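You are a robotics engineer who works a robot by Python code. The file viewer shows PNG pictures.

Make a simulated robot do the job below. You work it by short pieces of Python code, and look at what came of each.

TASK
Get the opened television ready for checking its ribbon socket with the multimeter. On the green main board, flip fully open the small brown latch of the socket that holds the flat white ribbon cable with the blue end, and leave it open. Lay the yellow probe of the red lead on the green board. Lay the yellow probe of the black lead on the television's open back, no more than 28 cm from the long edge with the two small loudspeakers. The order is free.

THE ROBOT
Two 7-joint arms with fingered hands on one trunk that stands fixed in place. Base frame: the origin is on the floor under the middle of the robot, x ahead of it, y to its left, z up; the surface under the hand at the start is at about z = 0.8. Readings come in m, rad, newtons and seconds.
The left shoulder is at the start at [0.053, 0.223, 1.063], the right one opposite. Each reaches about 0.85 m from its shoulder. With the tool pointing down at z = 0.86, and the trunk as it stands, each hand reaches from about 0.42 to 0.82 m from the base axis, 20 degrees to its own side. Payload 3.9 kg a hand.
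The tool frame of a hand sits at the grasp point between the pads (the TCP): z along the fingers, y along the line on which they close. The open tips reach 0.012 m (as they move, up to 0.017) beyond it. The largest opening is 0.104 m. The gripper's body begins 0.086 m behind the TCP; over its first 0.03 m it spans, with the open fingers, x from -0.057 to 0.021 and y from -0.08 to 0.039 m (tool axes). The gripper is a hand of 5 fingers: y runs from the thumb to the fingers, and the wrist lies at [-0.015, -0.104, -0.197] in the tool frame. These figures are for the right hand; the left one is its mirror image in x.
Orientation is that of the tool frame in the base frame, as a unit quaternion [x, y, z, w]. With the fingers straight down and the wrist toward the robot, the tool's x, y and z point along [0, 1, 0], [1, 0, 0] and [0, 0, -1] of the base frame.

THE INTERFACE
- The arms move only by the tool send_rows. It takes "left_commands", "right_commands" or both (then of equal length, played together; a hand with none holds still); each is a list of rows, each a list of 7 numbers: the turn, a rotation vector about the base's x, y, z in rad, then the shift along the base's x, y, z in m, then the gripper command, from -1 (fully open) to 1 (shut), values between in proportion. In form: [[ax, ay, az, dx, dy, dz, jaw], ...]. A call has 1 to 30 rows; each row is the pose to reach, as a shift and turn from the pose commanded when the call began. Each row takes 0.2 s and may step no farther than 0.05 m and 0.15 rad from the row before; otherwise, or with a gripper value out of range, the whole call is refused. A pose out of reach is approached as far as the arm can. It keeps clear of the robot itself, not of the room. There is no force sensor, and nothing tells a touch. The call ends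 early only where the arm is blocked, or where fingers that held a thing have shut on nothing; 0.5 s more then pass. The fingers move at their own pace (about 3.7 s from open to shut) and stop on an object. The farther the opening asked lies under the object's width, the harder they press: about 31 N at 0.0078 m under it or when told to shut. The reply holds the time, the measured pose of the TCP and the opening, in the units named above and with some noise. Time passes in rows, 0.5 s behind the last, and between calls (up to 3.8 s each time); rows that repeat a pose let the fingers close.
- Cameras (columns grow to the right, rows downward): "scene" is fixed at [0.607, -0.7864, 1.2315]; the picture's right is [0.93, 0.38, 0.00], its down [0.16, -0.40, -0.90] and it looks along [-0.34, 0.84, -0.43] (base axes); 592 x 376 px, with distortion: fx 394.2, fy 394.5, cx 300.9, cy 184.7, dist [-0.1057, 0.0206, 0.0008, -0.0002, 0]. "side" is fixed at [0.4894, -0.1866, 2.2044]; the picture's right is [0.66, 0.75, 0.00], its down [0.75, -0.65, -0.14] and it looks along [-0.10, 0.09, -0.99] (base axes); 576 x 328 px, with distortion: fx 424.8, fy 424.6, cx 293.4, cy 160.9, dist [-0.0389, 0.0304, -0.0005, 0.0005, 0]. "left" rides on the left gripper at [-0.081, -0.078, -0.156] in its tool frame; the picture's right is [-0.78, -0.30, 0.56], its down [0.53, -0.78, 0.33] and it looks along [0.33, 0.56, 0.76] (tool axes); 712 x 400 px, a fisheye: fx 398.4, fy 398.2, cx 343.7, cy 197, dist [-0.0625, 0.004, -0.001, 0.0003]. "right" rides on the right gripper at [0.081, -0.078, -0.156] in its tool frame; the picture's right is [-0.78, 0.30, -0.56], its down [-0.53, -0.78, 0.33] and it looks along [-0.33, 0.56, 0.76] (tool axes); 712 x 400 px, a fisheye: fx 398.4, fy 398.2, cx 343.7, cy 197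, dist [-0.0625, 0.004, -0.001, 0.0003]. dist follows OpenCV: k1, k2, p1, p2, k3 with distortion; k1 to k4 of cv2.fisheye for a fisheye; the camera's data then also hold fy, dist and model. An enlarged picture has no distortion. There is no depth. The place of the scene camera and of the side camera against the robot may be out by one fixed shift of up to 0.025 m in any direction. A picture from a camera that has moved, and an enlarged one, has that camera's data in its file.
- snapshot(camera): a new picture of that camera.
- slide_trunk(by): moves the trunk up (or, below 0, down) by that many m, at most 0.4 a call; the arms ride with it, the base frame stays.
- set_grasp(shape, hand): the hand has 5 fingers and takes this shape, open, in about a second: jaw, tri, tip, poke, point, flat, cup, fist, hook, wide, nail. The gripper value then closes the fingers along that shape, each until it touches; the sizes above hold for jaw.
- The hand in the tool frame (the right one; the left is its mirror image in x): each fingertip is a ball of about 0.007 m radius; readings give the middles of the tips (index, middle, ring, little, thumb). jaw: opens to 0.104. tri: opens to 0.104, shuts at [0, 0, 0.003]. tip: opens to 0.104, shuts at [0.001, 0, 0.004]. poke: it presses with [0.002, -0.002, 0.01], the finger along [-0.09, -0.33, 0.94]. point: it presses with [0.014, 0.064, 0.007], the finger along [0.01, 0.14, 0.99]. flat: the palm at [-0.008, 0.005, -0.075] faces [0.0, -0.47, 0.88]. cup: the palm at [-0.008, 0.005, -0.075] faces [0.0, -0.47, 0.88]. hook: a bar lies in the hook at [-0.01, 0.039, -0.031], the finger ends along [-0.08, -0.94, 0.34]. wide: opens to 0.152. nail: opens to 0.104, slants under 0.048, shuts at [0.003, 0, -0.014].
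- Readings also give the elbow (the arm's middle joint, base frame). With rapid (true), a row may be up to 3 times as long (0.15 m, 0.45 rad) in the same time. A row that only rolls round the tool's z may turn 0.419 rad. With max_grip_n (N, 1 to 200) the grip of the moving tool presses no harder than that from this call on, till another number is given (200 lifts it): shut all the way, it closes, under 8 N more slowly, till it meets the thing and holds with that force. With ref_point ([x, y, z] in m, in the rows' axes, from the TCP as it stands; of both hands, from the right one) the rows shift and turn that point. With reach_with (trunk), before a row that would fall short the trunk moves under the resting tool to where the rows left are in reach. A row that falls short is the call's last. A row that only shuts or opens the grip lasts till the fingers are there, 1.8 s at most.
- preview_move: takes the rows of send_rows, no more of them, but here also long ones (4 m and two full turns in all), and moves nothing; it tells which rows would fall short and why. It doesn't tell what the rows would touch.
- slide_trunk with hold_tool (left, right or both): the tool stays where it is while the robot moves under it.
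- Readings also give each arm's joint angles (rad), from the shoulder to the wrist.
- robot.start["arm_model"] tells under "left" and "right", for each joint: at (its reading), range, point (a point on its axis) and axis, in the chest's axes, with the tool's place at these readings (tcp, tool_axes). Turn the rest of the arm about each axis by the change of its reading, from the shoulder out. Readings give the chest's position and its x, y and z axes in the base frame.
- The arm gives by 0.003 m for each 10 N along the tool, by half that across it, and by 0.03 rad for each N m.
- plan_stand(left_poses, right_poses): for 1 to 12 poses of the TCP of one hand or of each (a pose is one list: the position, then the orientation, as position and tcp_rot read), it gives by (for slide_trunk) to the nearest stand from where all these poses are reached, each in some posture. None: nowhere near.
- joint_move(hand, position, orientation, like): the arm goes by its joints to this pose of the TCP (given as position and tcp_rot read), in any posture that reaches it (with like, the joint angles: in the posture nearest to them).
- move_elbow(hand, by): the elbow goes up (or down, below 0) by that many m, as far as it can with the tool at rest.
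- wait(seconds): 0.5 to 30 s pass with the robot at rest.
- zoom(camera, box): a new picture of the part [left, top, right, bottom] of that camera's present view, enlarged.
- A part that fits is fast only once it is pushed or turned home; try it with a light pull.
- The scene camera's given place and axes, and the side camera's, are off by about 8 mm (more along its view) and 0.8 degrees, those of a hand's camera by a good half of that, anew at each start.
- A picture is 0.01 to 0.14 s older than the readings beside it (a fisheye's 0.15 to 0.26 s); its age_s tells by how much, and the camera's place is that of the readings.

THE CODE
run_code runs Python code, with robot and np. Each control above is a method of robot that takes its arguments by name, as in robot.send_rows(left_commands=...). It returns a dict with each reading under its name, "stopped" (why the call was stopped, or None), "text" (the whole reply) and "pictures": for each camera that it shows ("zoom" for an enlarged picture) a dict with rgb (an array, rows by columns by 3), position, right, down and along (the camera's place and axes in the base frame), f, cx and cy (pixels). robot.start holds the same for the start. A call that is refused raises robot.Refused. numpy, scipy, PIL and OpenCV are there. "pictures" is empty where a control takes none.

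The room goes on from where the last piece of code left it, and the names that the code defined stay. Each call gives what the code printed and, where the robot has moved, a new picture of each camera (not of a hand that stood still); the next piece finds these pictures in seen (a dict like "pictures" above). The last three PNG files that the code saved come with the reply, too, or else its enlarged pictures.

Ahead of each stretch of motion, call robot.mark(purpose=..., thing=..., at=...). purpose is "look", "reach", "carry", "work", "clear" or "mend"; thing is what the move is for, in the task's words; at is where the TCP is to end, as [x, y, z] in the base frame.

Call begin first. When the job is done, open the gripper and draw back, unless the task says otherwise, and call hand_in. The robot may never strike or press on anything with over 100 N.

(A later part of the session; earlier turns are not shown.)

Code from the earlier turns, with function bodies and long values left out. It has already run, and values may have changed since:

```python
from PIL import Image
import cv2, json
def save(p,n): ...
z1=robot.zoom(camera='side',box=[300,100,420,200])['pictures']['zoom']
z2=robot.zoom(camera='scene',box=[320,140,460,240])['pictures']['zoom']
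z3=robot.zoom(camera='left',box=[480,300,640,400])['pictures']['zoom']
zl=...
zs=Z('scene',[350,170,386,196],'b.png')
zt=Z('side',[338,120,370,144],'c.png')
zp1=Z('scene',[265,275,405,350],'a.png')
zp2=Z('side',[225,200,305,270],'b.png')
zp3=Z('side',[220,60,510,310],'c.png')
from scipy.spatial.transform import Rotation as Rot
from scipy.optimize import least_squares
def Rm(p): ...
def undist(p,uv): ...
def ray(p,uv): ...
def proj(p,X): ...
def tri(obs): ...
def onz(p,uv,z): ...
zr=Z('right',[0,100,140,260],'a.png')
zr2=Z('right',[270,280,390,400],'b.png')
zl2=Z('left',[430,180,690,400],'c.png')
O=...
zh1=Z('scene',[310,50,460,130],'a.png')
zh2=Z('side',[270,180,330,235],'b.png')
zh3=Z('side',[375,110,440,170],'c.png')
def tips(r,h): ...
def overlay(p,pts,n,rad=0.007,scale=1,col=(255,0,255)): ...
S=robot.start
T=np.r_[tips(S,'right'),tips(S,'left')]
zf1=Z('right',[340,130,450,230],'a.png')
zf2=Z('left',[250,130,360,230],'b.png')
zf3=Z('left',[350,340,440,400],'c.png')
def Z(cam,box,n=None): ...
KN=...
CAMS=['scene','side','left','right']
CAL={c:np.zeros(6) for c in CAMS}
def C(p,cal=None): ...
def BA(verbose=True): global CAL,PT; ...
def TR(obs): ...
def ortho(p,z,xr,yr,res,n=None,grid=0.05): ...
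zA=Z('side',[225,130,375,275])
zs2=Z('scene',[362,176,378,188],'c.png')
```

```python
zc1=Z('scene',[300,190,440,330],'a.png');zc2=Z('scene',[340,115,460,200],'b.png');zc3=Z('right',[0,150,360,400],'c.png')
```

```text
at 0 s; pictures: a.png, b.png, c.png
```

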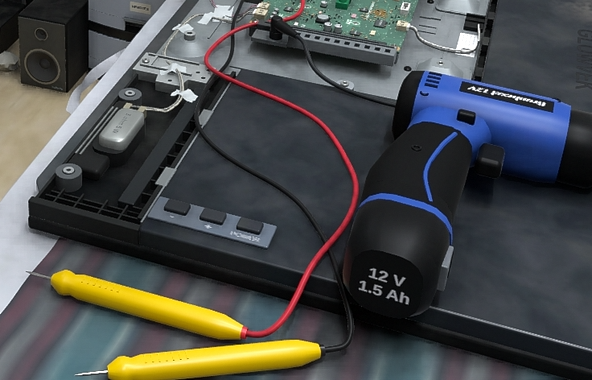

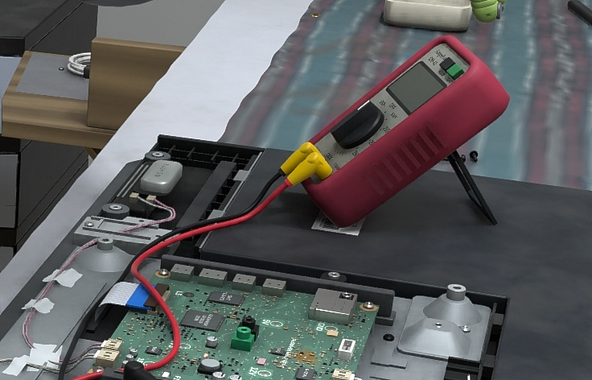

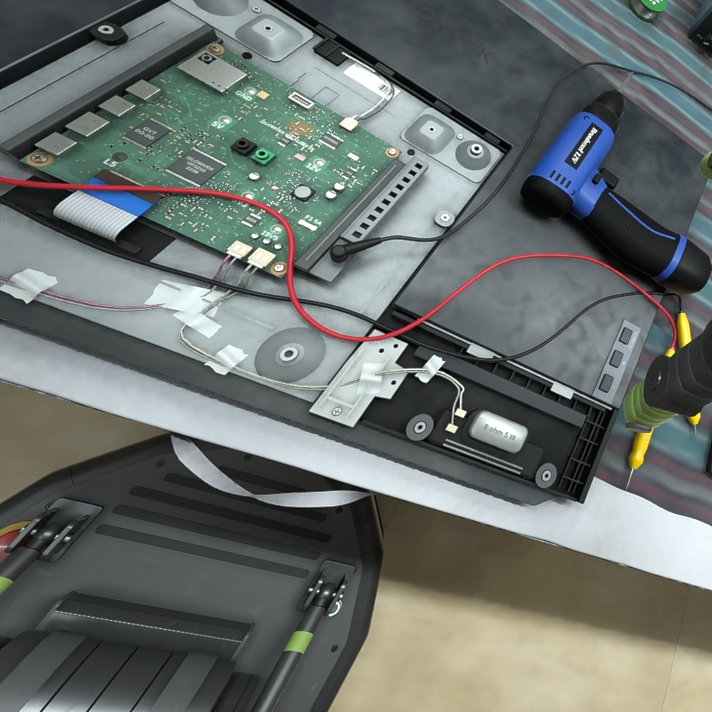

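```python
from scipy import ndimage as ndi
def redmask(p):
    a=np.asarray(p['rgb']).astype(float);return (a[...,0]>110)&(a[...,0]>1.9*a[...,1])&(a[...,0]>1.6*a[...,2])
def sdf(m): return ndi.distance_transform_edt(~m)-ndi.distance_transform_edt(m)
def lead3d(p,pts,others,zr_=(0.80,0.92),mask=redmask):
    D=[(C(q),sdf(mask(q))) for q in others];d0=sdf(mask(p));out=[]
    for u,v in pts:
        w=d0[v-4:v+5,u-4:u+5];w=ndi.gaussian_filter(w,.7);j=np.unravel_index(w.argmin(),w.shape);uv=(u-4+j[1],v-4+j[0])
        zs_=np.arange(*zr_,0.0003);o,d=ray(C(p),uv);P=o+np.outer((zs_-o[2])/d[2],d);c=np.zeros(len(P))
        for q,dd in D:
            w=proj(q,P);c+=ndi.map_coordinates(dd,[w[:,1],w[:,0]],order=1,mode='constant',cval=30)*np.linalg.norm(P-q['position'],axis=1)/q['f']
        out.append(P[c.argmin()]);print(uv,P[c.argmin()],round(c.min(),4))
    return np.array(out)
L1=lead3d(zl2,[(8,503),(60,526),(110,533),(160,512),(195,475),(215,445),(230,418),(260,370),(300,337),(345,326),(400,338),(460,361),(520,386),(600,400),(690,388)],[z2])
L2=lead3d(zc3,[(350,337),(400,330),(440,303),(480,275),(530,257),(580,258),(620,275),(660,308),(674,340)],[zc1])
print('plug',TR([(zc2,(289,184)),(zf3,(82,692))]))
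for n,o in dict(rfront=[(zp1,(62,109)),(zp2,(186,76))],rtip=[(zp1,(22,100)),(zp2,(170,55))],bfront=[(zp1,(152,255)),(zp2,(178,198))],btip=[(zp1,(99,261)),(zp2,(155,190))]).items(): print(n,TR(o))
LL=np.r_[L1,L2];print(np.linalg.norm(np.diff(LL,axis=0),axis=1).sum())
ortho(zp2,0.811,(0.33,0.58),(-0.42,-0.2),0.0003,'a.png',grid=0.02)
u=proj(C(S['pictures']['right']),[0.418,0.14,0.835]);print(u)
zr3=Z('right',[0,185,24,225],'b.png')
Image.fromarray(cv2.resize(zs2['rgb'][120:260,170:370],None,fx=5,fy=5,interpolation=cv2.INTER_CUBIC)).save('c.png')
```

```text
(np.int64(12), np.int64(504)) [0.4164 0.277  0.8312] -0.0015
(np.int64(64), np.int64(527)) [0.3991 0.2529 0.8282] -0.0014
(np.int64(112), np.int64(531)) [0.3916 0.2283 0.827 ] -0.0017
(np.int64(164), np.int64(509)) [0.3953 0.1955 0.8348] -0.0015
(np.int64(195), np.int64(477)) [0.4061 0.1703 0.8549] -0.0015
(np.int64(218), np.int64(441)) [0.4174 0.1509 0.8696] -0.0014
(np.int64(228), np.int64(422)) [0.4209 0.1455 0.8411] -0.0015
(np.int64(261), np.int64(368)) [0.4364 0.119  0.8174] -0.0018
(np.int64(304), np.int64(335)) [0.4433 0.0938 0.842 ] -0.002
(np.int64(341), np.int64(325)) [0.4418 0.0775 0.8351] -0.0014
(np.int64(399), np.int64(334)) [0.4332 0.0713 0.9026] -0.0013
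(np.int64(461), np.int64(362)) [0.4141 0.0495 0.8348] 0.0019
(np.int64(524), np.int64(388)) [0.3994 0.038  0.8321] -0.0013
(np.int64(596), np.int64(401)) [0.3887 0.0215 0.8276] -0.0014
(np.int64(692), np.int64(389)) [ 0.384  -0.0048  0.8246] -0.0017
(np.int64(349), np.int64(338)) [ 0.385  -0.0145  0.8237] -0.0017
(np.int64(397), np.int64(332)) [ 0.3994 -0.0415  0.8534] -0.0018
(np.int64(439), np.int64(307)) [ 0.4311 -0.0576  0.8324] -0.0016
(np.int64(484), np.int64(271)) [ 0.4753 -0.0731  0.8315] -0.0014
(np.int64(529), np.int64(255)) [ 0.5094 -0.1016  0.8297] -0.0017
(np.int64(580), np.int64(256)) [ 0.5352 -0.1488  0.8285] -0.0014
(np.int64(617), np.int64(272)) [ 0.5383 -0.1931  0.833 ] -0.0017
(np.int64(664), np.int64(310)) [ 0.5258 -0.2626  0.8351] -0.002
(np.int64(673), np.int64(344)) [ 0.5035 -0.3004  0.8114] -0.0013
plug (array([0.4661, 0.3173, 0.8562]), [0.0009, 0.0009])
rfront (array([ 0.3734, -0.3011,  0.8118]), [0.0001, 0.0001])
rtip (array([ 0.3547, -0.3003,  0.8099]), [0.0001, 0.0001])
bfront (array([ 0.4354, -0.3595,  0.8114]), [0.0005, 0.0005])
btip (array([ 0.4196, -0.3686,  0.811 ]), [0.0005, 0.0005])
0.8840333285870869
[  5.2709 201.8638]
at 0 s; pictures: a.png, b.png, c.png
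```

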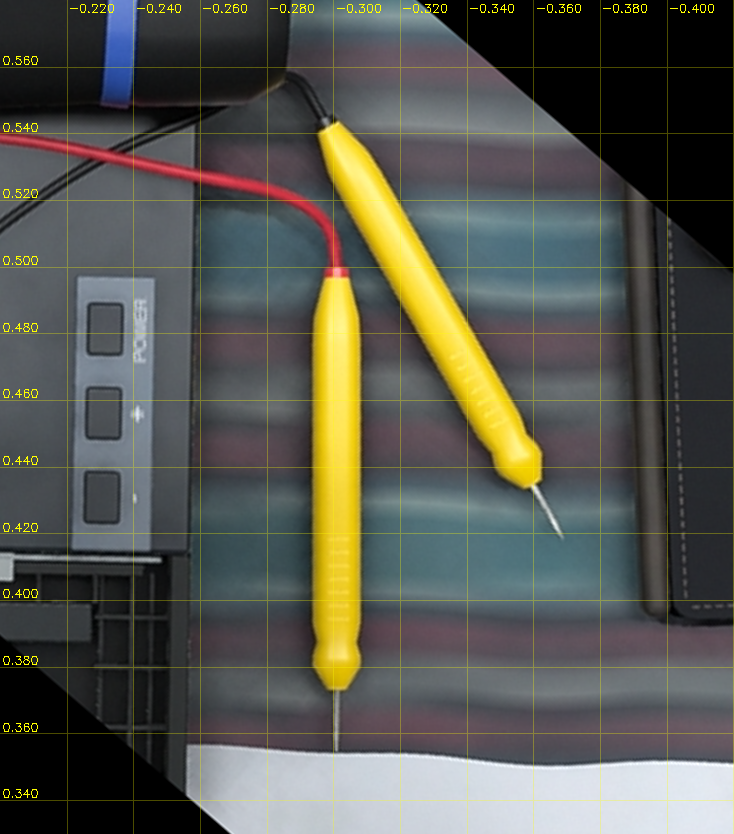

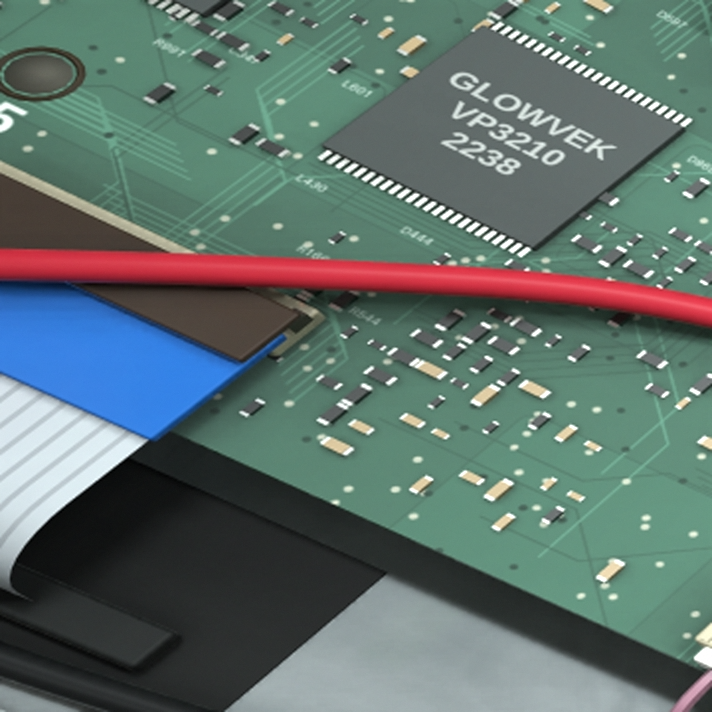

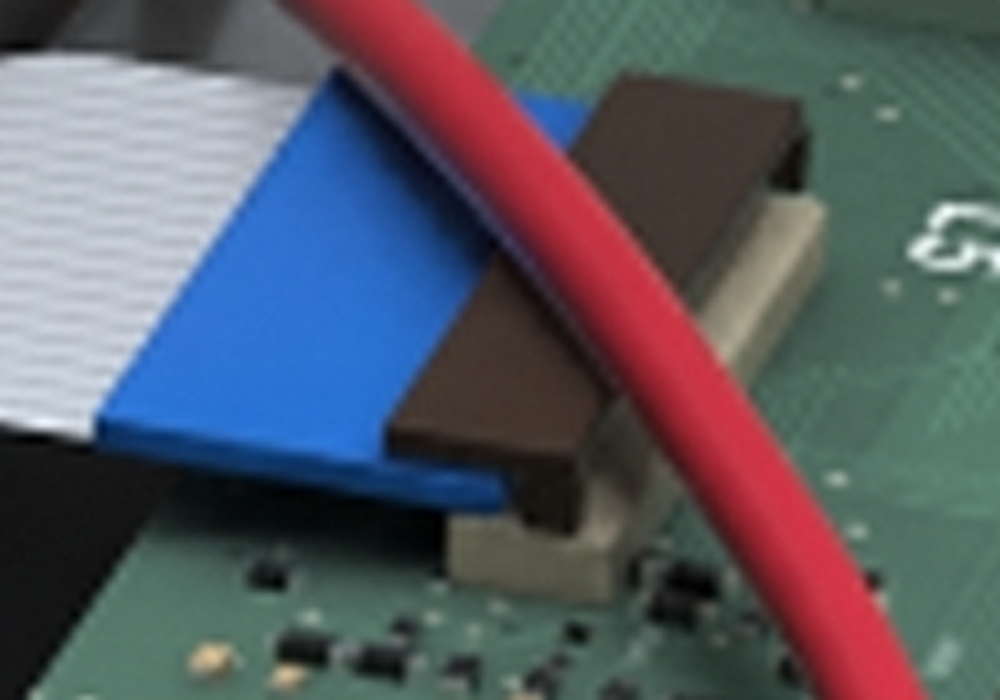

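```python
O['nl']=[(zl,(159,449)),(zs2,(294,134.2)),(zt,(366,165))]
O['nr']=[(zl,(487,348)),(zs2,(247.2,205.6)),(zt,(262,253)),(zr3,(243,357))]
O['fr']=[(zl,(443,272)),(zs2,(285.2,211)),(zr3,(297,315))]
O['fl']=[(zl,(117,375)),(zs2,(330.2,139.6))]
O['bnr']=[(zl,(562,466)),(zs2,(189.6,202.6)),(zr3,(152,437)),(zt,(232,218))]
O['bfr']=[(zs2,(270.6,215.2)),(zr3,(283,336))]
O['L5']=[(zl,(26,264)),(zs2,(395,172)),(zr3,(41,74)),(zt,(424,214))]
O['chipNL']=[(zl,(203,133)),(zs2,(389,209)),(zr3,(326,147))]
O['jackG']=[(z3,(254,154)),(zs2,(571,285)),(zr,(326,341))]
O['tuner']=[(zl2,(57,301)),(zr,(142,158)),(z2,(351,149))]
O['cap1']=[(z3,(442,87)),(zr,(473,429)),(z2,(300,221))]
O['ind']=[(z3,(402,135)),(zr,(412,423)),(z2,(260,213))]
BA()
try:
    import mujoco;print(mujoco.__version__)
except Exception as e: print(e)
zn1=Z('scene',[318,84,336,102],'a.png');zn2=Z('scene',[378,92,402,118],'b.png');zb=Z('scene',[372,172,428,218],'c.png')
```

```text
{'scene': array([ 0.0117, -0.0002,  0.0031,  0.0007, -0.0055,  0.0011]), 'side': array([-0.0081, -0.004 , -0.0039, -0.0008,  0.0007,  0.008 ]), 'left': array([-0.0038, -0.0058,  0.0015, -0.0021, -0.0027,  0.0032]), 'right': array([ 0.0026,  0.0024, -0.0011, -0.0019, -0.0002, -0.0077]), 'shift': array([-0.0038,  0.0146,  0.017 ])} 100.53619190753098
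sFL [0.5347 0.1955 0.8324] [0.0008 0.0011 0.0015] [0.3, 0.3, 0.3, 0.5]
sFR [0.533  0.0513 0.8315] [0.0008 0.0008 0.0014] [0.4, 0.5, 1.0, 2.2]
sNR [0.4098 0.0535 0.8327] [0.0009 0.0008 0.0014] [0.2, 0.6, 0.5, 1.2]
sNL [0.4123 0.1977 0.8326] [0.0009 0.0012 0.0017] [0.2, 0.7]
b1 [0.5755 0.1876 0.8303] [0.0009 0.0011 0.0015] [0.2, 0.4, 0.2, 0.5]
b2 [0.5722 0.0406 0.8319] [0.0009 0.0008 0.0014] [0.5, 0.3, 1.3, 0.4]
b3 [ 0.5038 -0.0173  0.8278] [0.0009 0.0009 0.0014] [0.2, 0.9, 0.2]
b4 [0.3666 0.2366 0.8307] [0.001  0.0014 0.0019] [0.2, 0.7, 0.4]
rend [ 0.4986 -0.301   0.8102] [0.0013 0.0013 0.0017] [0.2, 0.8, 0.5]
bend [ 0.5438 -0.2977  0.8099] [0.0013 0.0013 0.0017] [0.3, 0.9, 0.6]
pow [ 0.4816 -0.2299  0.8338] [0.0011 0.0011 0.0015] [0.1, 0.5, 0.1]
plus [ 0.4567 -0.2298  0.8333] [0.0011 0.0011 0.0015] [0.0, 0.3, 0.0]
nl [0.4152 0.1693 0.8383] [0.0009 0.001  0.0016] [0.2, 0.3, 0.7]
nr [0.4147 0.1363 0.8379] [0.0008 0.0009 0.0015] [0.2, 0.1, 0.9, 0.1]
fr [0.4212 0.1361 0.838 ] [0.0008 0.0009 0.0015] [0.2, 0.4, 0.3]
fl [0.422  0.1693 0.8383] [0.0009 0.001  0.0016] [0.0, 0.2]
bnr [0.4041 0.1364 0.8367] [0.0008 0.0009 0.0015] [0.1, 0.4, 0.1, 0.3]
bfr [0.4187 0.136  0.8367] [0.0009 0.0011 0.0016] [0.5, 0.2]
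L5 [0.4335 0.1732 0.832 ] [0.0008 0.001  0.0015] [0.1, 0.2, 0.1, 0.4]
chipNL [0.4387 0.1492 0.8353] [0.0008 0.001  0.0015] [0.4, 1.3, 0.4]
jackG [0.4758 0.1137 0.8434] [0.0008 0.0008 0.0014] [0.4, 0.5, 0.8]
tuner [0.505  0.1957 0.8391] [0.0008 0.0011 0.0015] [0.3, 0.3, 0.9]
cap1 [0.4733 0.0621 0.8395] [0.0009 0.0008 0.0014] [0.8, 0.7, 19.2]
ind [0.4657 0.078  0.837 ] [0.0008 0.0008 0.0014] [0.1, 0.2, 0.7]
[0.7, 1.5, 1.3, 0.2, 0.5, 0.3, 0.4, 0.5, 0.6, 0.7, 0.3, 0.7, 1.2, 1.6, 1.1, 1.0]
3.10.0
at 0 s; pictures: a.png, b.png, c.png
```

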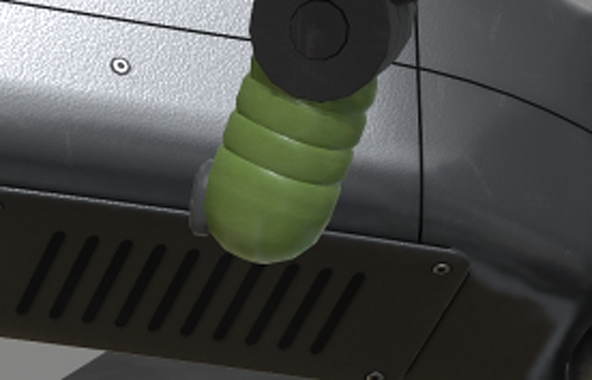

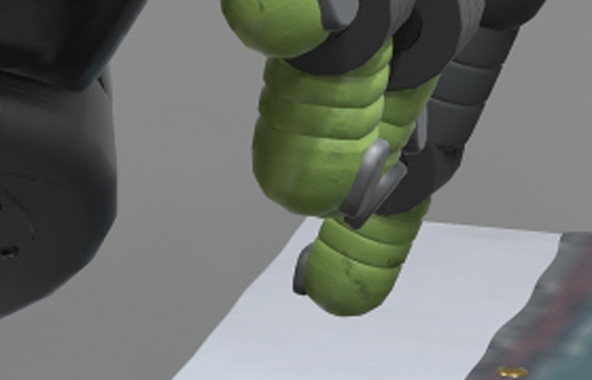

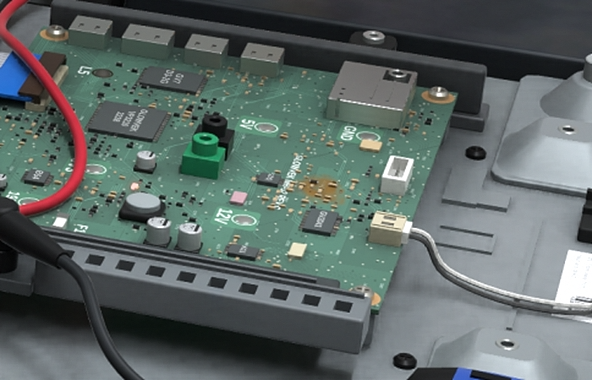

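```python
O['cap1']=O['cap1'][:2];BA(False)
R0=Rot.from_matrix(np.array([[0,1,0],[1,0,0],[0,0,-1.]]).T)
def ori(yaw=0,pitch=0,roll=0):
    # yaw about base z; pitch about the hand's side axis (+: wrist more above the tips); roll about the closing line
    return Rot.from_euler('z',yaw,degrees=True)*Rot.from_euler('y',pitch,degrees=True)*Rot.from_euler('x',roll,degrees=True)*R0
CMD={h:[np.array(S[h+'_position']),Rot.from_quat(S[h+'_tcp_rot']),-1.] for h in('left','right')}
def rows_of(h,poses):
    p0,r0,_=CMD[h];return [[float(a) for a in [*(r*r0.inv()).as_rotvec(),*(np.array(p)-p0),j]] for p,r,j in poses]
def prev(h,poses):
    r=robot.preview_move(**{h+'_commands':rows_of(h,poses)});print(r['text']);return r
r=prev('right',[([.435,-.30,.9],ori(90),0),([.435,-.30,.813],ori(90),0),([.45,-.30,1.2],ori(70),0),([.55,-.1,1.1],ori(30),0),([.496,.12,.9],ori(0),0),([.496,.12,.845],ori(0),0),([.496,.1,.95],ori(0),0),
 ([.49,-.33,.9],ori(120),0),([.49,-.33,.813],ori(120),0),([.45,-.3,.95],ori(100),0),([.40,-.1,.95],ori(50),0),([.365,.11,.9],ori(0),0),([.365,.11,.833],ori(0),0)])
zf=Z('scene',[300,160,380,235],'a.png');zg=Z('side',[295,110,365,180],'b.png');ortho(zg,0.822,(0.29,0.45),(-0.06,0.27),0.0003,'b.png',grid=0.02)
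zm=Z('side',[345,75,460,145],'c.png')
```

```text
every row is in reach
right fingertips at the last pose, as now bent (base frame): [[0.422, 0.115, 0.831], [0.423, 0.098, 0.83], [0.423, 0.081, 0.834], [0.421, 0.066, 0.853], [0.305, 0.109, 0.832]]
at 0 s; pictures: scene, side, a.png, b.png, c.png
```

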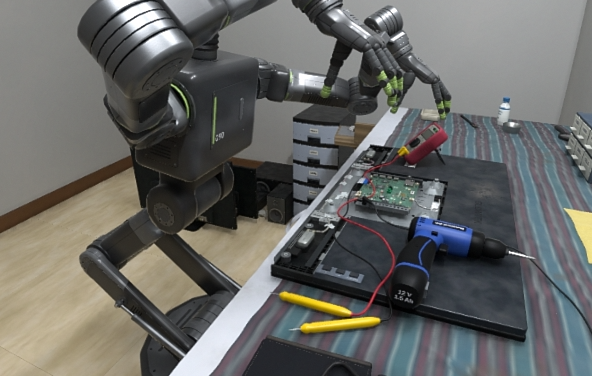

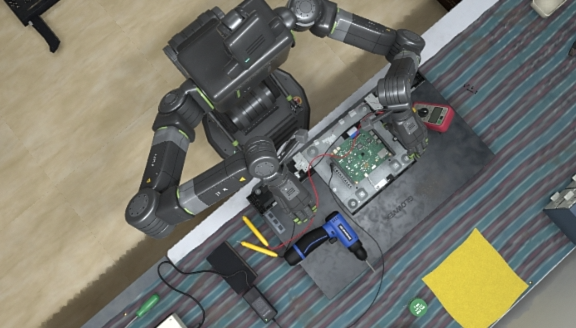

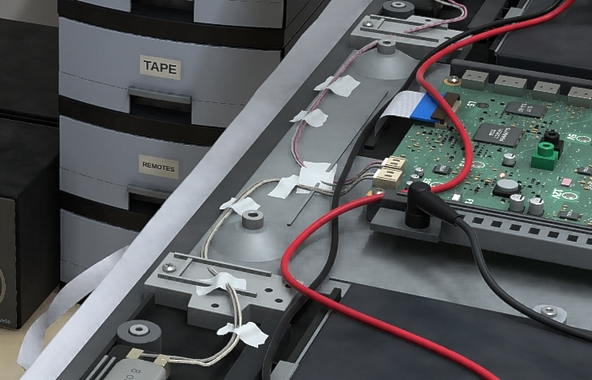

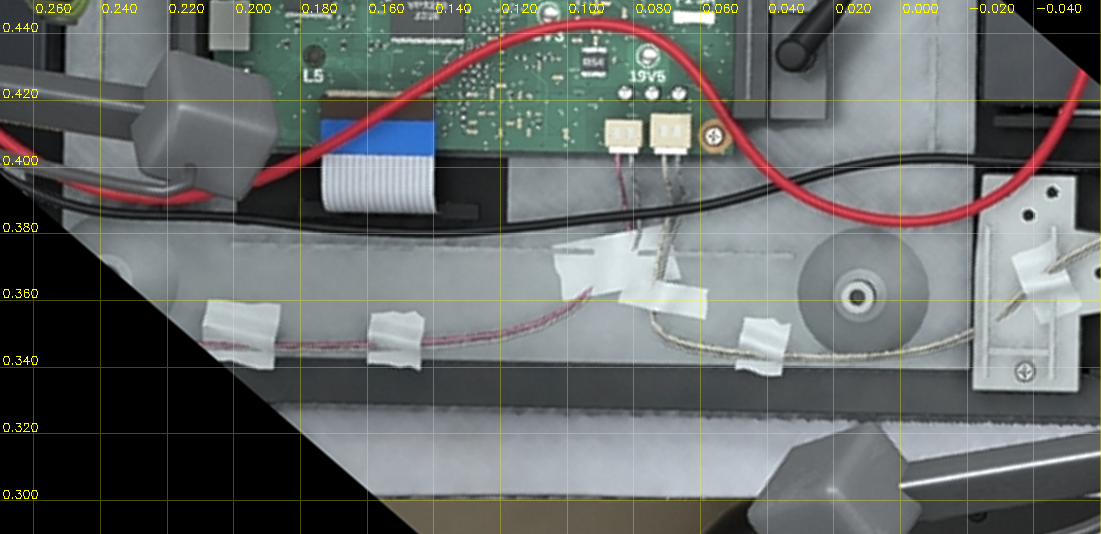

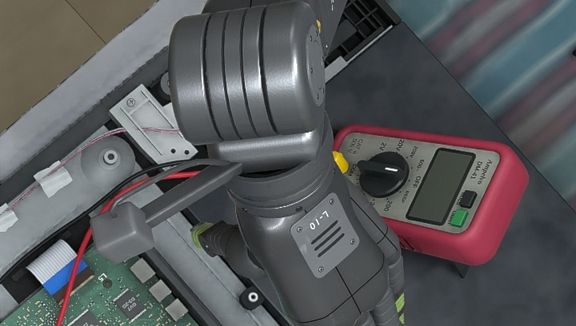

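```python
import mujoco,time
from scipy.interpolate import CubicSpline, PchipInterpolator
import matplotlib;matplotlib.use('Agg');import matplotlib.pyplot as plt
RED=np.array([[.4661,.3173,.8562],[.44,.298,.840],[.4164,.277,.832],[.3991,.2529,.829],[.3916,.2283,.829],[.3953,.1955,.835],[.407,.172,.839],[.4209,.1455,.8405],[.4364,.119,.837],[.4433,.0938,.835],[.435,.066,.835],[.4141,.0495,.8348],[.3994,.038,.832],[.3887,.0215,.828],[.384,-.005,.826],[.398,-.042,.832],[.4311,-.0576,.8324],[.4753,-.0731,.8315],[.5094,-.1016,.831],[.5352,-.1488,.831],[.5383,-.1931,.833],[.5258,-.2626,.832],[.517,-.292,.816],[.4986,-.301,.8105]])
def resamp(P,n):
    s=np.r_[0,np.cumsum(np.linalg.norm(np.diff(P,axis=0),axis=1))];Q=CubicSpline(s,P)(np.linspace(0,s[-1],1000))
    s=np.r_[0,np.cumsum(np.linalg.norm(np.diff(Q,axis=0),axis=1))];return np.array([np.interp(np.linspace(0,s[-1],n+1),s,Q[:,i]) for i in range(3)]).T,s[-1]
print(resamp(RED,30)[1])
BOX=[(.3,1.1,-.8,.8,.70,.803),(.328,.76,-.257,.48,.803,.822),(.415,.76,-.257,-.025,.803,.828),(.6,.76,-.257,.48,.803,.828),(.415,.76,.255,.48,.803,.828),(.405,.539,.047,.203,.82,.832),(.4147,.422,.136,.17,.82,.838),(.39,.415,.136,.17,.82,.836),(.41,.545,.204,.214,.82,.843),(.471,.481,.108,.134,.82,.843),(.446,.538,.02,.034,.82,.84),(.428,.44,.025,.037,.82,.852),(.55,.70,-.11,-.055,.82,.88),(.55,.605,-.285,-.11,.828,.875)]
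def toy(P0,path,tcp0,yaw0,EI,n=30,mu=.7):
    Q,L=resamp(P0,n);l=L/n;k=EI/l
    x='<mujoco><option timestep="0.001" integrator="implicitfast"/><default><geom friction="%g" solref="0.004 1"/></default><worldbody>'%mu
    for b in BOX: x+='<geom type="box" contype="1" conaffinity="0" pos="%g %g %g" size="%g %g %g"/>'%((b[0]+b[1])/2,(b[2]+b[3])/2,(b[4]+b[5])/2,(b[1]-b[0])/2,(b[3]-b[2])/2,(b[5]-b[4])/2)
    D=np.diff(Q,axis=0);D/=np.linalg.norm(D,axis=1,keepdims=True)
    Rs=[Rot.align_vectors([D[0]],[[1,0,0]])[0]]
    for i in range(1,n): Rs.append(Rot.align_vectors([D[i]],[D[i-1]])[0]*Rs[-1])
    wq=lambda r:' '.join(map(str,np.roll(r.as_quat(),1)))
    for i in range(n):
        x+=('<body name="b0" pos="%g %g %g" quat="%s">'%(*Q[0],wq(Rs[0])) if i==0 else '<body name="b%d" pos="%g 0 0"><joint type="ball" stiffness="%g" damping="%g" armature="1e-7"/>'%(i,l,k,k*.05))
        x+='<geom type="capsule" contype="0" conaffinity="1" fromto="0 0 0 %g 0 0" size="0.002" mass="%g"/>'%(l,.02*l)
    x+='</body>'*n+'<body name="m" mocap="true" pos="%g %g %g" quat="%s"/></worldbody><equality><weld body1="m" body2="b%d" relpose="0 0 0 1 0 0 0" solref="0.003 1" solimp="0.999 0.9999 0.001"/></equality></mujoco>'%(*Q[-2],wq(Rs[-1]),n-1)
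    m=mujoco.MjModel.from_xml_string(x);d=mujoco.MjData(m)
    for i in range(1,n): d.qpos[4*i-4:4*i]=np.roll((Rs[i-1].inv()*Rs[i]).as_quat(),1)
    mujoco.mj_step(m,d,300);out=[d.xpos[1:n+1].copy()];a=np.r_[tcp0,yaw0]
    for b in path:
        b=np.array(b,float);N=int(max(np.linalg.norm(b[:3]-a[:3])/.15,abs(b[3]-a[3])/40,.3)*200)
        for j in range(N):
            c=a+(b-a)*(j+1)/N;r=Rot.from_euler('z',c[3]-yaw0,degrees=True)
            d.mocap_pos[0]=c[:3]+r.apply(Q[-2]-tcp0);d.mocap_quat[0]=np.roll((r*Rs[-1]).as_quat(),1);mujoco.mj_step(m,d,5)
        a=b;out.append(d.xpos[1:n+1].copy())
    return out
def show(paths,P0,tcp0,yaw0,EIs=(5e-6,2e-5,8e-5),n='a.png'):
    fig,ax=plt.subplots(len(paths),len(EIs),figsize=(5*len(EIs),3.3*len(paths)),squeeze=False)
    for i,pa in enumerate(paths):
        for j,EI in enumerate(EIs):
            o=toy(P0,pa,np.array(tcp0),yaw0,EI);A=ax[i,j]
            for b in BOX[1:]: A.add_patch(plt.Rectangle((b[2],b[0]),b[3]-b[2],b[1]-b[0],fill=False,lw=.5))
            for k,q in enumerate(o): A.plot(q[:,1],q[:,0],c='r' if k==len(o)-1 else ('g' if k==0 else 'b'),lw=2 if k==len(o)-1 else .4)
            A.set_xlim(.35,-.35);A.set_ylim(.29,.75);A.set_aspect(1)
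    plt.tight_layout();plt.savefig(n,dpi=85);plt.close()
t=time.time()
E=[[.502,.101,.86,5],[.502,.101,.841,5]]
show([[[.452,-.30,.92,90],[.5,-.1,.95,45]]+E,
 [[.452,-.30,.92,90],[.47,-.29,1.2,50],[.52,-.15,1.05,20],[.52,-.05,.92,5]]+E,
 [[.452,-.30,.92,90],[.54,-.27,1.17,50],[.62,-.13,1.05,40],[.58,0,.92,25]]+E],RED,[.452,-.301,.811],90);print(time.time()-t)
```

```text
Traceback (most recent call last):
  File "code14", line 3, in <module>
    import matplotlib;matplotlib.use('Agg');import matplotlib.pyplot as plt
    ^^^^^^^^^^^^^^^^^
ModuleNotFoundError: No module named 'matplotlib'
at 0 s; pictures: none, as the robot has not moved
```

```python
RED=np.array([[.4661,.3173,.8562],[.44,.298,.840],[.4164,.277,.832],[.3991,.2529,.829],[.3916,.2283,.829],[.3953,.1955,.835],[.407,.172,.839],[.4209,.1455,.8405],[.4364,.119,.837],[.4433,.0938,.835],[.435,.066,.835],[.4141,.0495,.8348],[.3994,.038,.832],[.3887,.0215,.828],[.384,-.005,.826],[.398,-.042,.832],[.4311,-.0576,.8324],[.4753,-.0731,.8315],[.5094,-.1016,.831],[.5352,-.1488,.831],[.5383,-.1931,.833],[.5258,-.2626,.832],[.517,-.292,.816],[.4986,-.301,.8105]])
def resamp(P,n):
    s=np.r_[0,np.cumsum(np.linalg.norm(np.diff(P,axis=0),axis=1))];Q=CubicSpline(s,P)(np.linspace(0,s[-1],1000))
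    s=np.r_[0,np.cumsum(np.linalg.norm(np.diff(Q,axis=0),axis=1))];return np.array([np.interp(np.linspace(0,s[-1],n+1),s,Q[:,i]) for i in range(3)]).T,s[-1]
print(resamp(RED,30)[1])
BOX=[(.3,1.1,-.8,.8,.70,.803),(.328,.76,-.257,.48,.803,.822),(.415,.76,-.257,-.025,.803,.828),(.6,.76,-.257,.48,.803,.828),(.415,.76,.255,.48,.803,.828),(.405,.539,.047,.203,.82,.832),(.4147,.422,.136,.17,.82,.838),(.39,.415,.136,.17,.82,.836),(.41,.545,.204,.214,.82,.843),(.471,.481,.108,.134,.82,.843),(.446,.538,.02,.034,.82,.84),(.428,.44,.025,.037,.82,.852),(.55,.70,-.11,-.055,.82,.88),(.55,.605,-.285,-.11,.828,.875)]
def toy(P0,path,tcp0,yaw0,EI,n=30,mu=.7):
    Q,L=resamp(P0,n);l=L/n;k=EI/l
    x='<mujoco><option timestep="0.001" integrator="implicitfast"/><default><geom friction="%g" solref="0.004 1"/></default><worldbody>'%mu
    for b in BOX: x+='<geom type="box" contype="1" conaffinity="0" pos="%g %g %g" size="%g %g %g"/>'%((b[0]+b[1])/2,(b[2]+b[3])/2,(b[4]+b[5])/2,(b[1]-b[0])/2,(b[3]-b[2])/2,(b[5]-b[4])/2)
    D=np.diff(Q,axis=0);D/=np.linalg.norm(D,axis=1,keepdims=True)
    Rs=[Rot.align_vectors([D[0]],[[1,0,0]])[0]]
    for i in range(1,n): Rs.append(Rot.align_vectors([D[i]],[D[i-1]])[0]*Rs[-1])
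    wq=lambda r:' '.join(map(str,np.roll(r.as_quat(),1)))
    for i in range(n):
        x+=('<body name="b0" pos="%g %g %g" quat="%s">'%(*Q[0],wq(Rs[0])) if i==0 else '<body name="b%d" pos="%g 0 0"><joint type="ball" stiffness="%g" damping="%g" armature="1e-7"/>'%(i,l,k,k*.05))
        x+='<geom type="capsule" contype="0" conaffinity="1" fromto="0 0 0 %g 0 0" size="0.002" mass="%g"/>'%(l,.02*l)
    x+='</body>'*n+'<body name="m" mocap="true" pos="%g %g %g" quat="%s"/></worldbody><equality><weld body1="m" body2="b%d" relpose="0 0 0 1 0 0 0" solref="0.003 1" solimp="0.999 0.9999 0.001"/></equality></mujoco>'%(*Q[-2],wq(Rs[-1]),n-1)
    m=mujoco.MjModel.from_xml_string(x);d=mujoco.MjData(m)
    for i in range(1,n): d.qpos[4*i-4:4*i]=np.roll((Rs[i-1].inv()*Rs[i]).as_quat(),1)
    mujoco.mj_step(m,d,300);out=[d.xpos[1:n+1].copy()];a=np.r_[tcp0,yaw0]
    for b in path:
        b=np.array(b,float);N=int(max(np.linalg.norm(b[:3]-a[:3])/.15,abs(b[3]-a[3])/40,.3)*200)
        for j in range(N):
            c=a+(b-a)*(j+1)/N;r=Rot.from_euler('z',c[3]-yaw0,degrees=True)
            d.mocap_pos[0]=c[:3]+r.apply(Q[-2]-tcp0);d.mocap_quat[0]=np.roll((r*Rs[-1]).as_quat(),1);mujoco.mj_step(m,d,5)
        a=b;out.append(d.xpos[1:n+1].copy())
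    return out
def show(paths,P0,tcp0,yaw0,EIs=(5e-6,2e-5,8e-5),n='a.png'):
    px=lambda x,y:np.c_[(.35-np.array(y))*600,(.75-np.array(x))*600].astype(np.int32)
    rows=[]
    for pa in paths:
        row=[]
        for EI in EIs:
            o=toy(P0,pa,np.array(tcp0),yaw0,EI);im=np.full((280,420,3),255,np.uint8)
            for b in BOX[1:]: cv2.polylines(im,[px([b[0],b[0],b[1],b[1]],[b[2],b[3],b[3],b[2]])],True,(90,90,90),1)
            for k,q in enumerate(o): cv2.polylines(im,[px(q[:,0],q[:,1])],False,(255,0,0) if k==len(o)-1 else ((0,160,0) if k==0 else (170,170,255)),2 if k==len(o)-1 else 1,cv2.LINE_AA)
            row.append(im)
        rows.append(np.hstack(row))
    Image.fromarray(np.vstack(rows)).save(n)
t=time.time()
E=[[.502,.101,.86,5],[.502,.101,.841,5]]
show([[[.452,-.30,.92,90],[.5,-.1,.95,45]]+E,
 [[.452,-.30,.92,90],[.47,-.29,1.2,50],[.52,-.15,1.05,20],[.52,-.05,.92,5]]+E,
 [[.452,-.30,.92,90],[.54,-.27,1.17,50],[.62,-.13,1.05,40],[.58,0,.92,25]]+E],RED,[.452,-.301,.811],90);print(time.time()-t)
```

```text
0.7921187241003957
20.079137086868286
at 0 s; pictures: a.png
```

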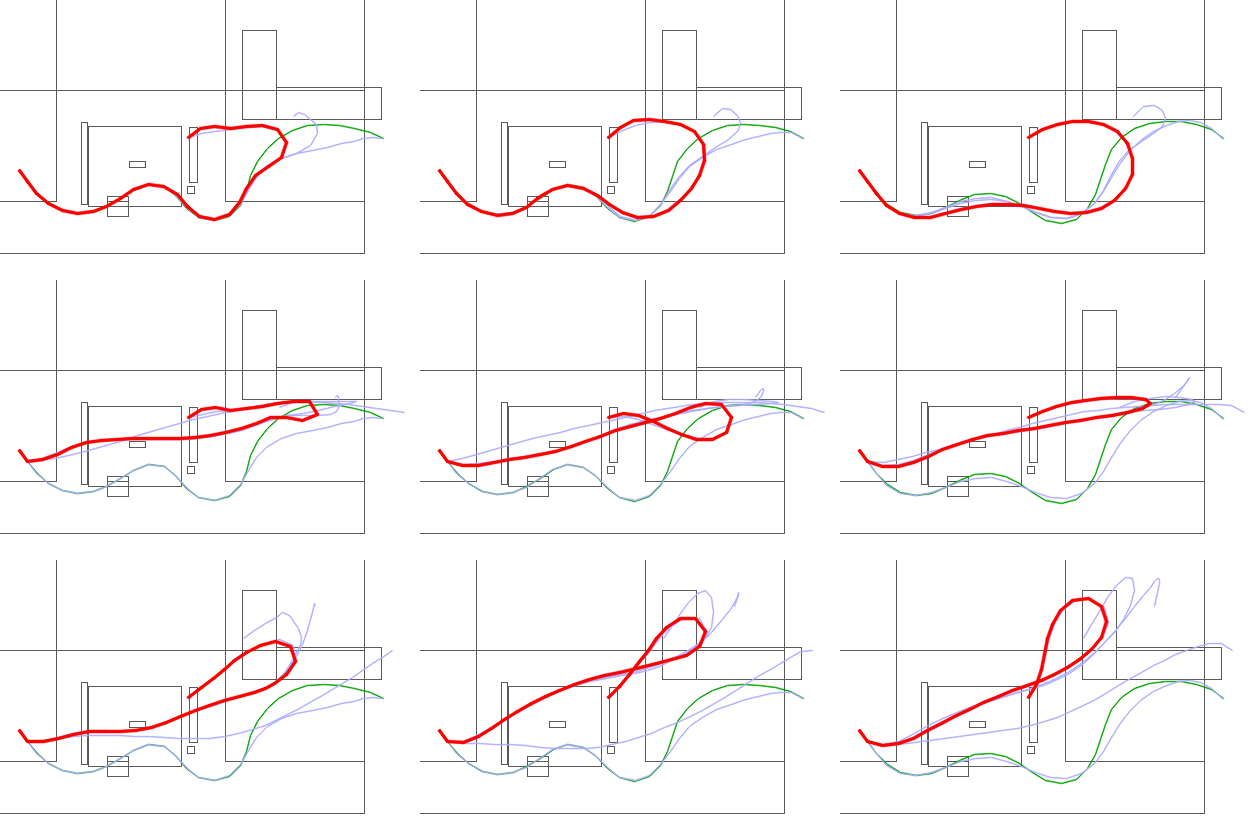

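```python
from scipy.spatial.transform import Slerp
J=lambda g:float(np.clip(1-2*g/0.104,-1,1))
LAST=S
def path(h,wps,v=0.035,w=0.11,nmin=2,jaw=None,ease=True):
    # smooth path through waypoints [(pos,rot)], sampled to rows
    p0,r0,j0=CMD[h];P=np.array([p0]+[np.array(a[0],float) for a in wps]);Rs=[r0]+[a[1] if len(a)>1 and a[1] is not None else None for a in wps]
    for i in range(1,len(Rs)):
        if Rs[i] is None: Rs[i]=Rs[i-1]
    c=[max(np.linalg.norm(P[i+1]-P[i])/v,(Rs[i+1]*Rs[i].inv()).magnitude()/w,1e-3) for i in range(len(wps))];s=np.r_[0,np.cumsum(c)]
    fp=PchipInterpolator(s,P);fr=Slerp(s,Rot.concatenate(Rs))
    n=max(nmin,int(np.ceil(s[-1]*(1.15 if ease else 1))))
    while True:
        vel=np.ones(n)
        if ease and n>=5: vel[0]=.4;vel[1]=.8;vel[-1]=.3;vel[-2]=.7
        u=np.clip(np.cumsum(vel)/vel.sum()*s[-1],0,s[-1]);pp=fp(u);rr=fr(u)
        if np.linalg.norm(np.diff(np.r_[[p0],pp],axis=0),axis=1).max()<.048 and max([(rr[0]*r0.inv()).magnitude()]+[(rr[i+1]*rr[i].inv()).magnitude() for i in range(n-1)])<.145: break
        n+=1
    return [(pp[i],rr[i],j0 if jaw is None else jaw) for i in range(n)]
def send(quiet=False,**kw):
    global LAST
    hs={h:list(kw.pop(h)) for h in('left','right') if h in kw};n=max(len(v) for v in hs.values())
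    for h in hs: hs[h]+= [hs[h][-1]]*(n-len(hs[h]))
    for i in range(0,n,30):
        r=robot.send_rows(**{h+'_commands':rows_of(h,v[i:i+30]) for h,v in hs.items()},**kw);LAST=r
        for k,p in r['pictures'].items(): p['cam']=k
        for h,v in hs.items():
            e=v[i:i+30][-1];CMD[h]=[np.array(e[0]),e[1],e[2]]
        if r['stopped']:
            print('STOPPED',r['text'])
            for h in hs: CMD[h][0]=np.array(r[h+'_position']);CMD[h][1]=Rot.from_quat(r[h+'_tcp_rot'])
            break
    if not quiet:
        for h in hs: print(h,'t',r['time'],'cmd',CMD[h][0],'pos',r[h+'_position'],'rot err',(Rot.from_quat(r[h+'_tcp_rot'])*CMD[h][1].inv()).as_rotvec(),'gap',r[h+'_finger_gap'],'\n tips',r[h+'_fingertips'],'\n q',r[h+'_joint angles'],'elbow',r[h+'_elbow'])
    return r
pa=path('right',[([.452,-.295,.94],ori(85)),([.452,-.301,.865],ori(90))],jaw=J(.03));print(len(pa));prev('right',pa)
robot.mark(purpose='reach',thing='yellow probe of the red lead',at=[.452,-.301,.816])
r=send(right=pa);print(r['text'])
```

```text
18
every row is in reach
right fingertips at the last pose, as now bent (base frame): [[0.445, -0.244, 0.863], [0.462, -0.243, 0.862], [0.479, -0.243, 0.866], [0.494, -0.245, 0.885], [0.451, -0.361, 0.864]]
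right t 4.8 cmd [ 0.452 -0.301  0.865] pos [0.4523, -0.3021, 0.8659] rot err [0.002 0.002 0.   ] gap 0.0302 
 tips [[0.0064, 0.0218, 0.0025], [-0.011, 0.0225, 0.0028], [-0.0264, 0.0232, 0.0002], [-0.0414, 0.025, -0.0125], [0.0003, -0.0228, 0.003]] 
 q [1.602, 1.211, -1.417, 1.676, 2.122, -1.34, -1.166] elbow [0.1856, -0.5247, 1.0512]
time: 4.8
left_position: [0.518, 0.1912, 1.0172]
left_tcp_rot: [0.707, 0.707, -0.001, -0.001]
left_finger_gap: 0.1038
left_shape: jaw
left_fingertips: [[-0.0056, 0.0577, 0.0027], [0.0111, 0.0592, 0.0041], [0.028, 0.0601, 0.0], [0.0433, 0.0568, -0.0188], [0.0002, -0.059, 0.0021]]
left_joint angles: [1.431, 0.609, -0.642, 1.941, 0.929, -2.009, 0.826]
left_elbow: [0.3224, 0.4, 1.0022]
right_position: [0.4523, -0.3021, 0.8659]
right_tcp_rot: [0.0, 1.0, 0.001, -0.001]
right_finger_gap: 0.0302
right_shape: jaw
right_fingertips: [[0.0064, 0.0218, 0.0025], [-0.011, 0.0225, 0.0028], [-0.0264, 0.0232, 0.0002], [-0.0414, 0.025, -0.0125], [0.0003, -0.0228, 0.003]]
right_joint angles: [1.602, 1.211, -1.417, 1.676, 2.122, -1.34, -1.166]
right_elbow: [0.1856, -0.5247, 1.0512]
right joints allow a turn about the tool's z of: [3.84, -2.269]
trunk travel left (down, up): [-0.186, 0.205]
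chest position: [0.0145, -0.0007, 1.07]
chest axes: [[0.9886, 0.0001, -0.1505], [0.0, 1.0, 0.0008], [0.1505, -0.0008, 0.9886]]
at 5 s; pictures: scene, right, side
```

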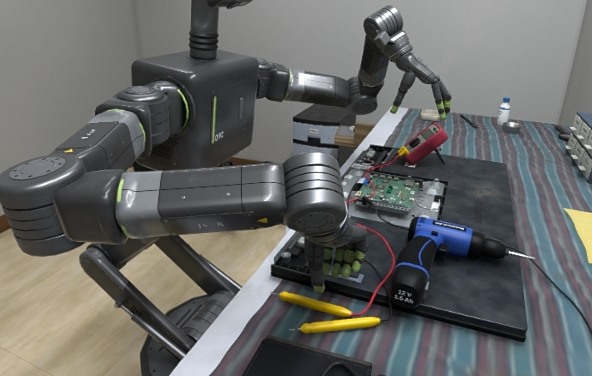

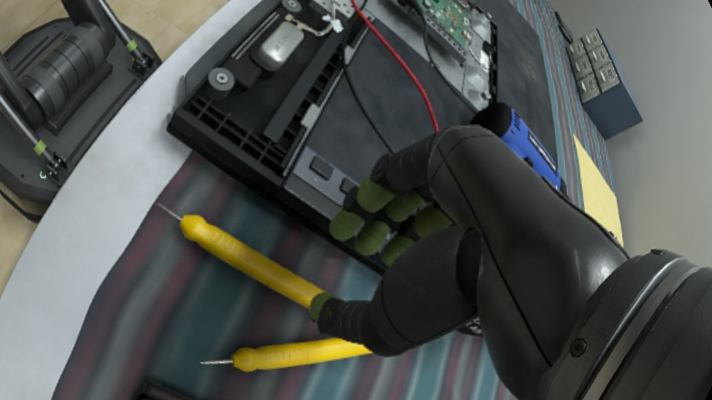

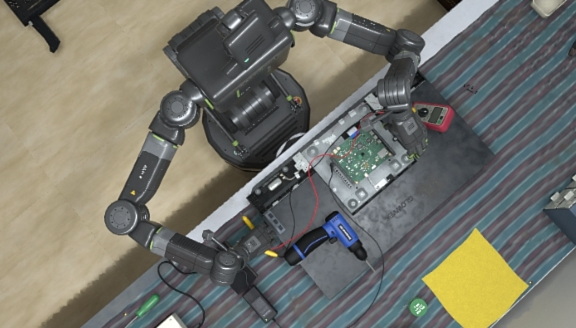

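```python
R1=r;T1=tips(r,'right')
g1=Z('right',[150,180,290,390],'a.png');g2=Z('right',[290,140,440,340],'b.png');g3=Z('scene',[290,225,390,335],'c.png')
overlay(C(g2),T1,'b.png');overlay(C(g3),T1,'c.png',scale=2)
```

```text
at 5 s; pictures: a.png, b.png, c.png
```

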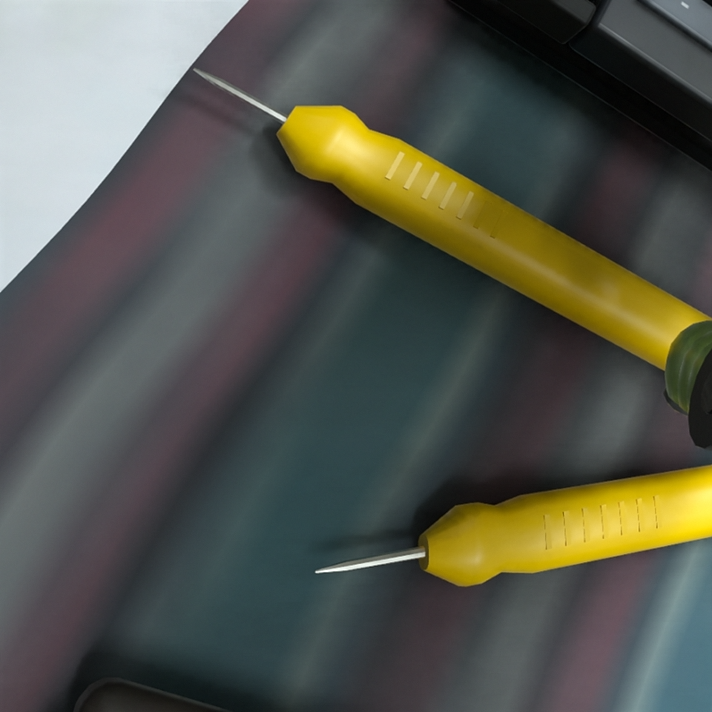

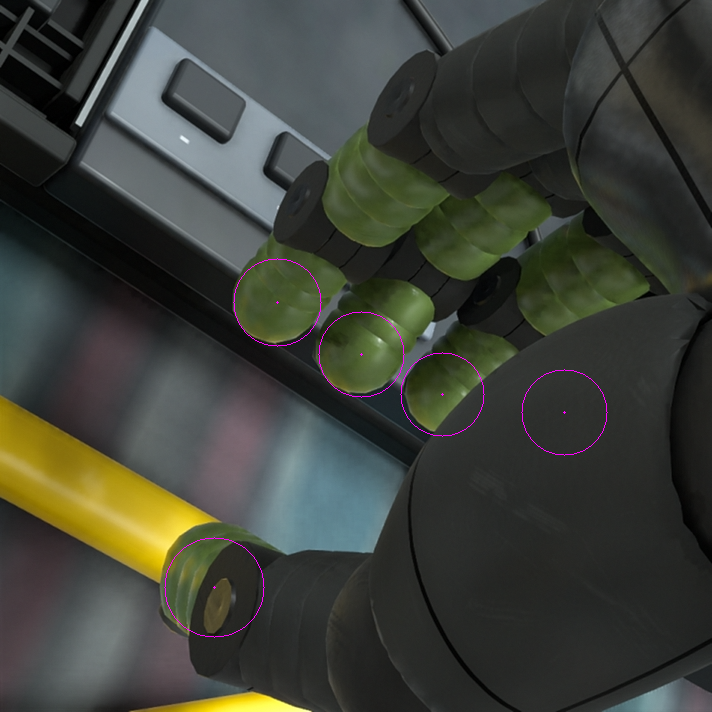

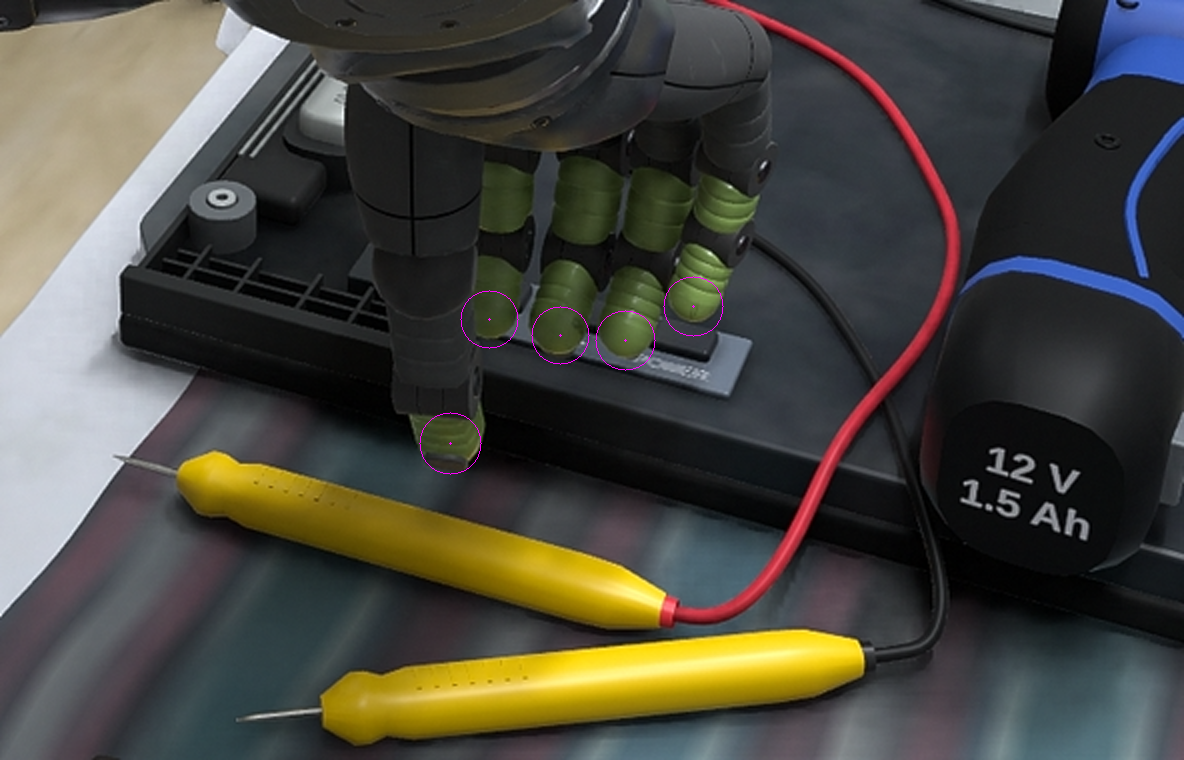

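```python
O['rtip']=[(zp1,(22,100)),(zp2,(170,55)),(g1,(194,70))]
O['btip']=[(zp1,(99,261)),(zp2,(155,190)),(g1,(316,572))]
O['bfront']=[(zp1,(152,255)),(zp2,(178,198)),(g1,(424,552))]
O['minus']=[(zr2,(51,449)),(zp2,(315,72)),(g2,(206,96))]
KN+=[(g2,(277,300),T1[0],.0007),(g2,(359,352),T1[1],.0007),(g3,(313,165.5),T1[2],.0007),(g3,(347,149),T1[3],.0007),(g3,(280,163),T1[1],.0007)]
BA(False)
for k in('rtip','rend','btip','bfront','bend','minus','nl','nr'):print(k,PT[k])
def ontool(p,uv,r,h,xt):
    o,d=ray(C(p),uv);R=Rot.from_quat(r[h+'_tcp_rot']);o=R.inv().apply(o-r[h+'_position']);d=R.inv().apply(d);return o+d*(xt-o[0])/d[0]
print('DIP',ontool(g2,(300,202),R1,'right',.014),'PIP',ontool(g2,(400,100),R1,'right',.016))
print('TV edge',TR([(g2,(79,163)),(zr2,(108,565))]),onz(C(g2),(79,163),.828),onz(C(g2),(220,262),.828))
print(onz(C(g1),(650,325),.8105),onz(C(g1),(400,188),.8105),np.linalg.norm(onz(C(g1),(640,480),.8105)-onz(C(g1),(650,551),.8105)))
```

```text
rtip [ 0.3549 -0.3022  0.8078]
rend [ 0.4991 -0.3023  0.8085]
btip [ 0.4197 -0.3707  0.8084]
bfront [ 0.436  -0.3612  0.8087]
bend [ 0.5445 -0.2989  0.8083]
minus [ 0.4317 -0.2304  0.8324]
nl [0.4151 0.1697 0.8373]
nr [0.4145 0.1366 0.8368]
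DIP [ 0.014   0.0316 -0.0092] PIP [ 0.016   0.0386 -0.0331]
TV edge (array([ 0.416 , -0.256 ,  0.8277]), [0.0004, 0.0004]) [ 0.4163 -0.2563  0.828 ] [ 0.4489 -0.2574  0.828 ]
[ 0.4612 -0.3032  0.8105] [ 0.3992 -0.3037  0.8105] 0.013795823863208635
at 5 s; pictures: none, as the robot has not moved
```

```python
robot.mark(purpose='reach',thing='yellow probe of the red lead',at=[.452,-.303,.813])
pa=path('right',[([.452,-.3027,.813],)],v=.011,jaw=J(.024))
pa+=[(pa[-1][0],pa[-1][1],1.0)]
r=send(right=pa,max_grip_n=12)
g=Z('right',[200,140,440,340],'a.png');g=Z('scene',[270,245,400,340],'b.png')
```

```text
right t 8.1 cmd [ 0.452  -0.3027  0.813 ] pos [0.4501, -0.3052, 0.8138] rot err [0.002 0.004 0.   ] gap 0.0085 
 tips [[0.0073, 0.0111, 0.004], [-0.0106, 0.0112, 0.0042], [-0.0273, 0.0084, -0.0002], [-0.0433, 0.0065, -0.0127], [0.0005, -0.0121, 0.0033]] 
 q [1.534, 1.211, -1.489, 1.662, 2.11, -1.234, -1.255] elbow [0.1838, -0.5247, 1.0407]
at 8 s; pictures: scene, right, side, a.png, b.png
```

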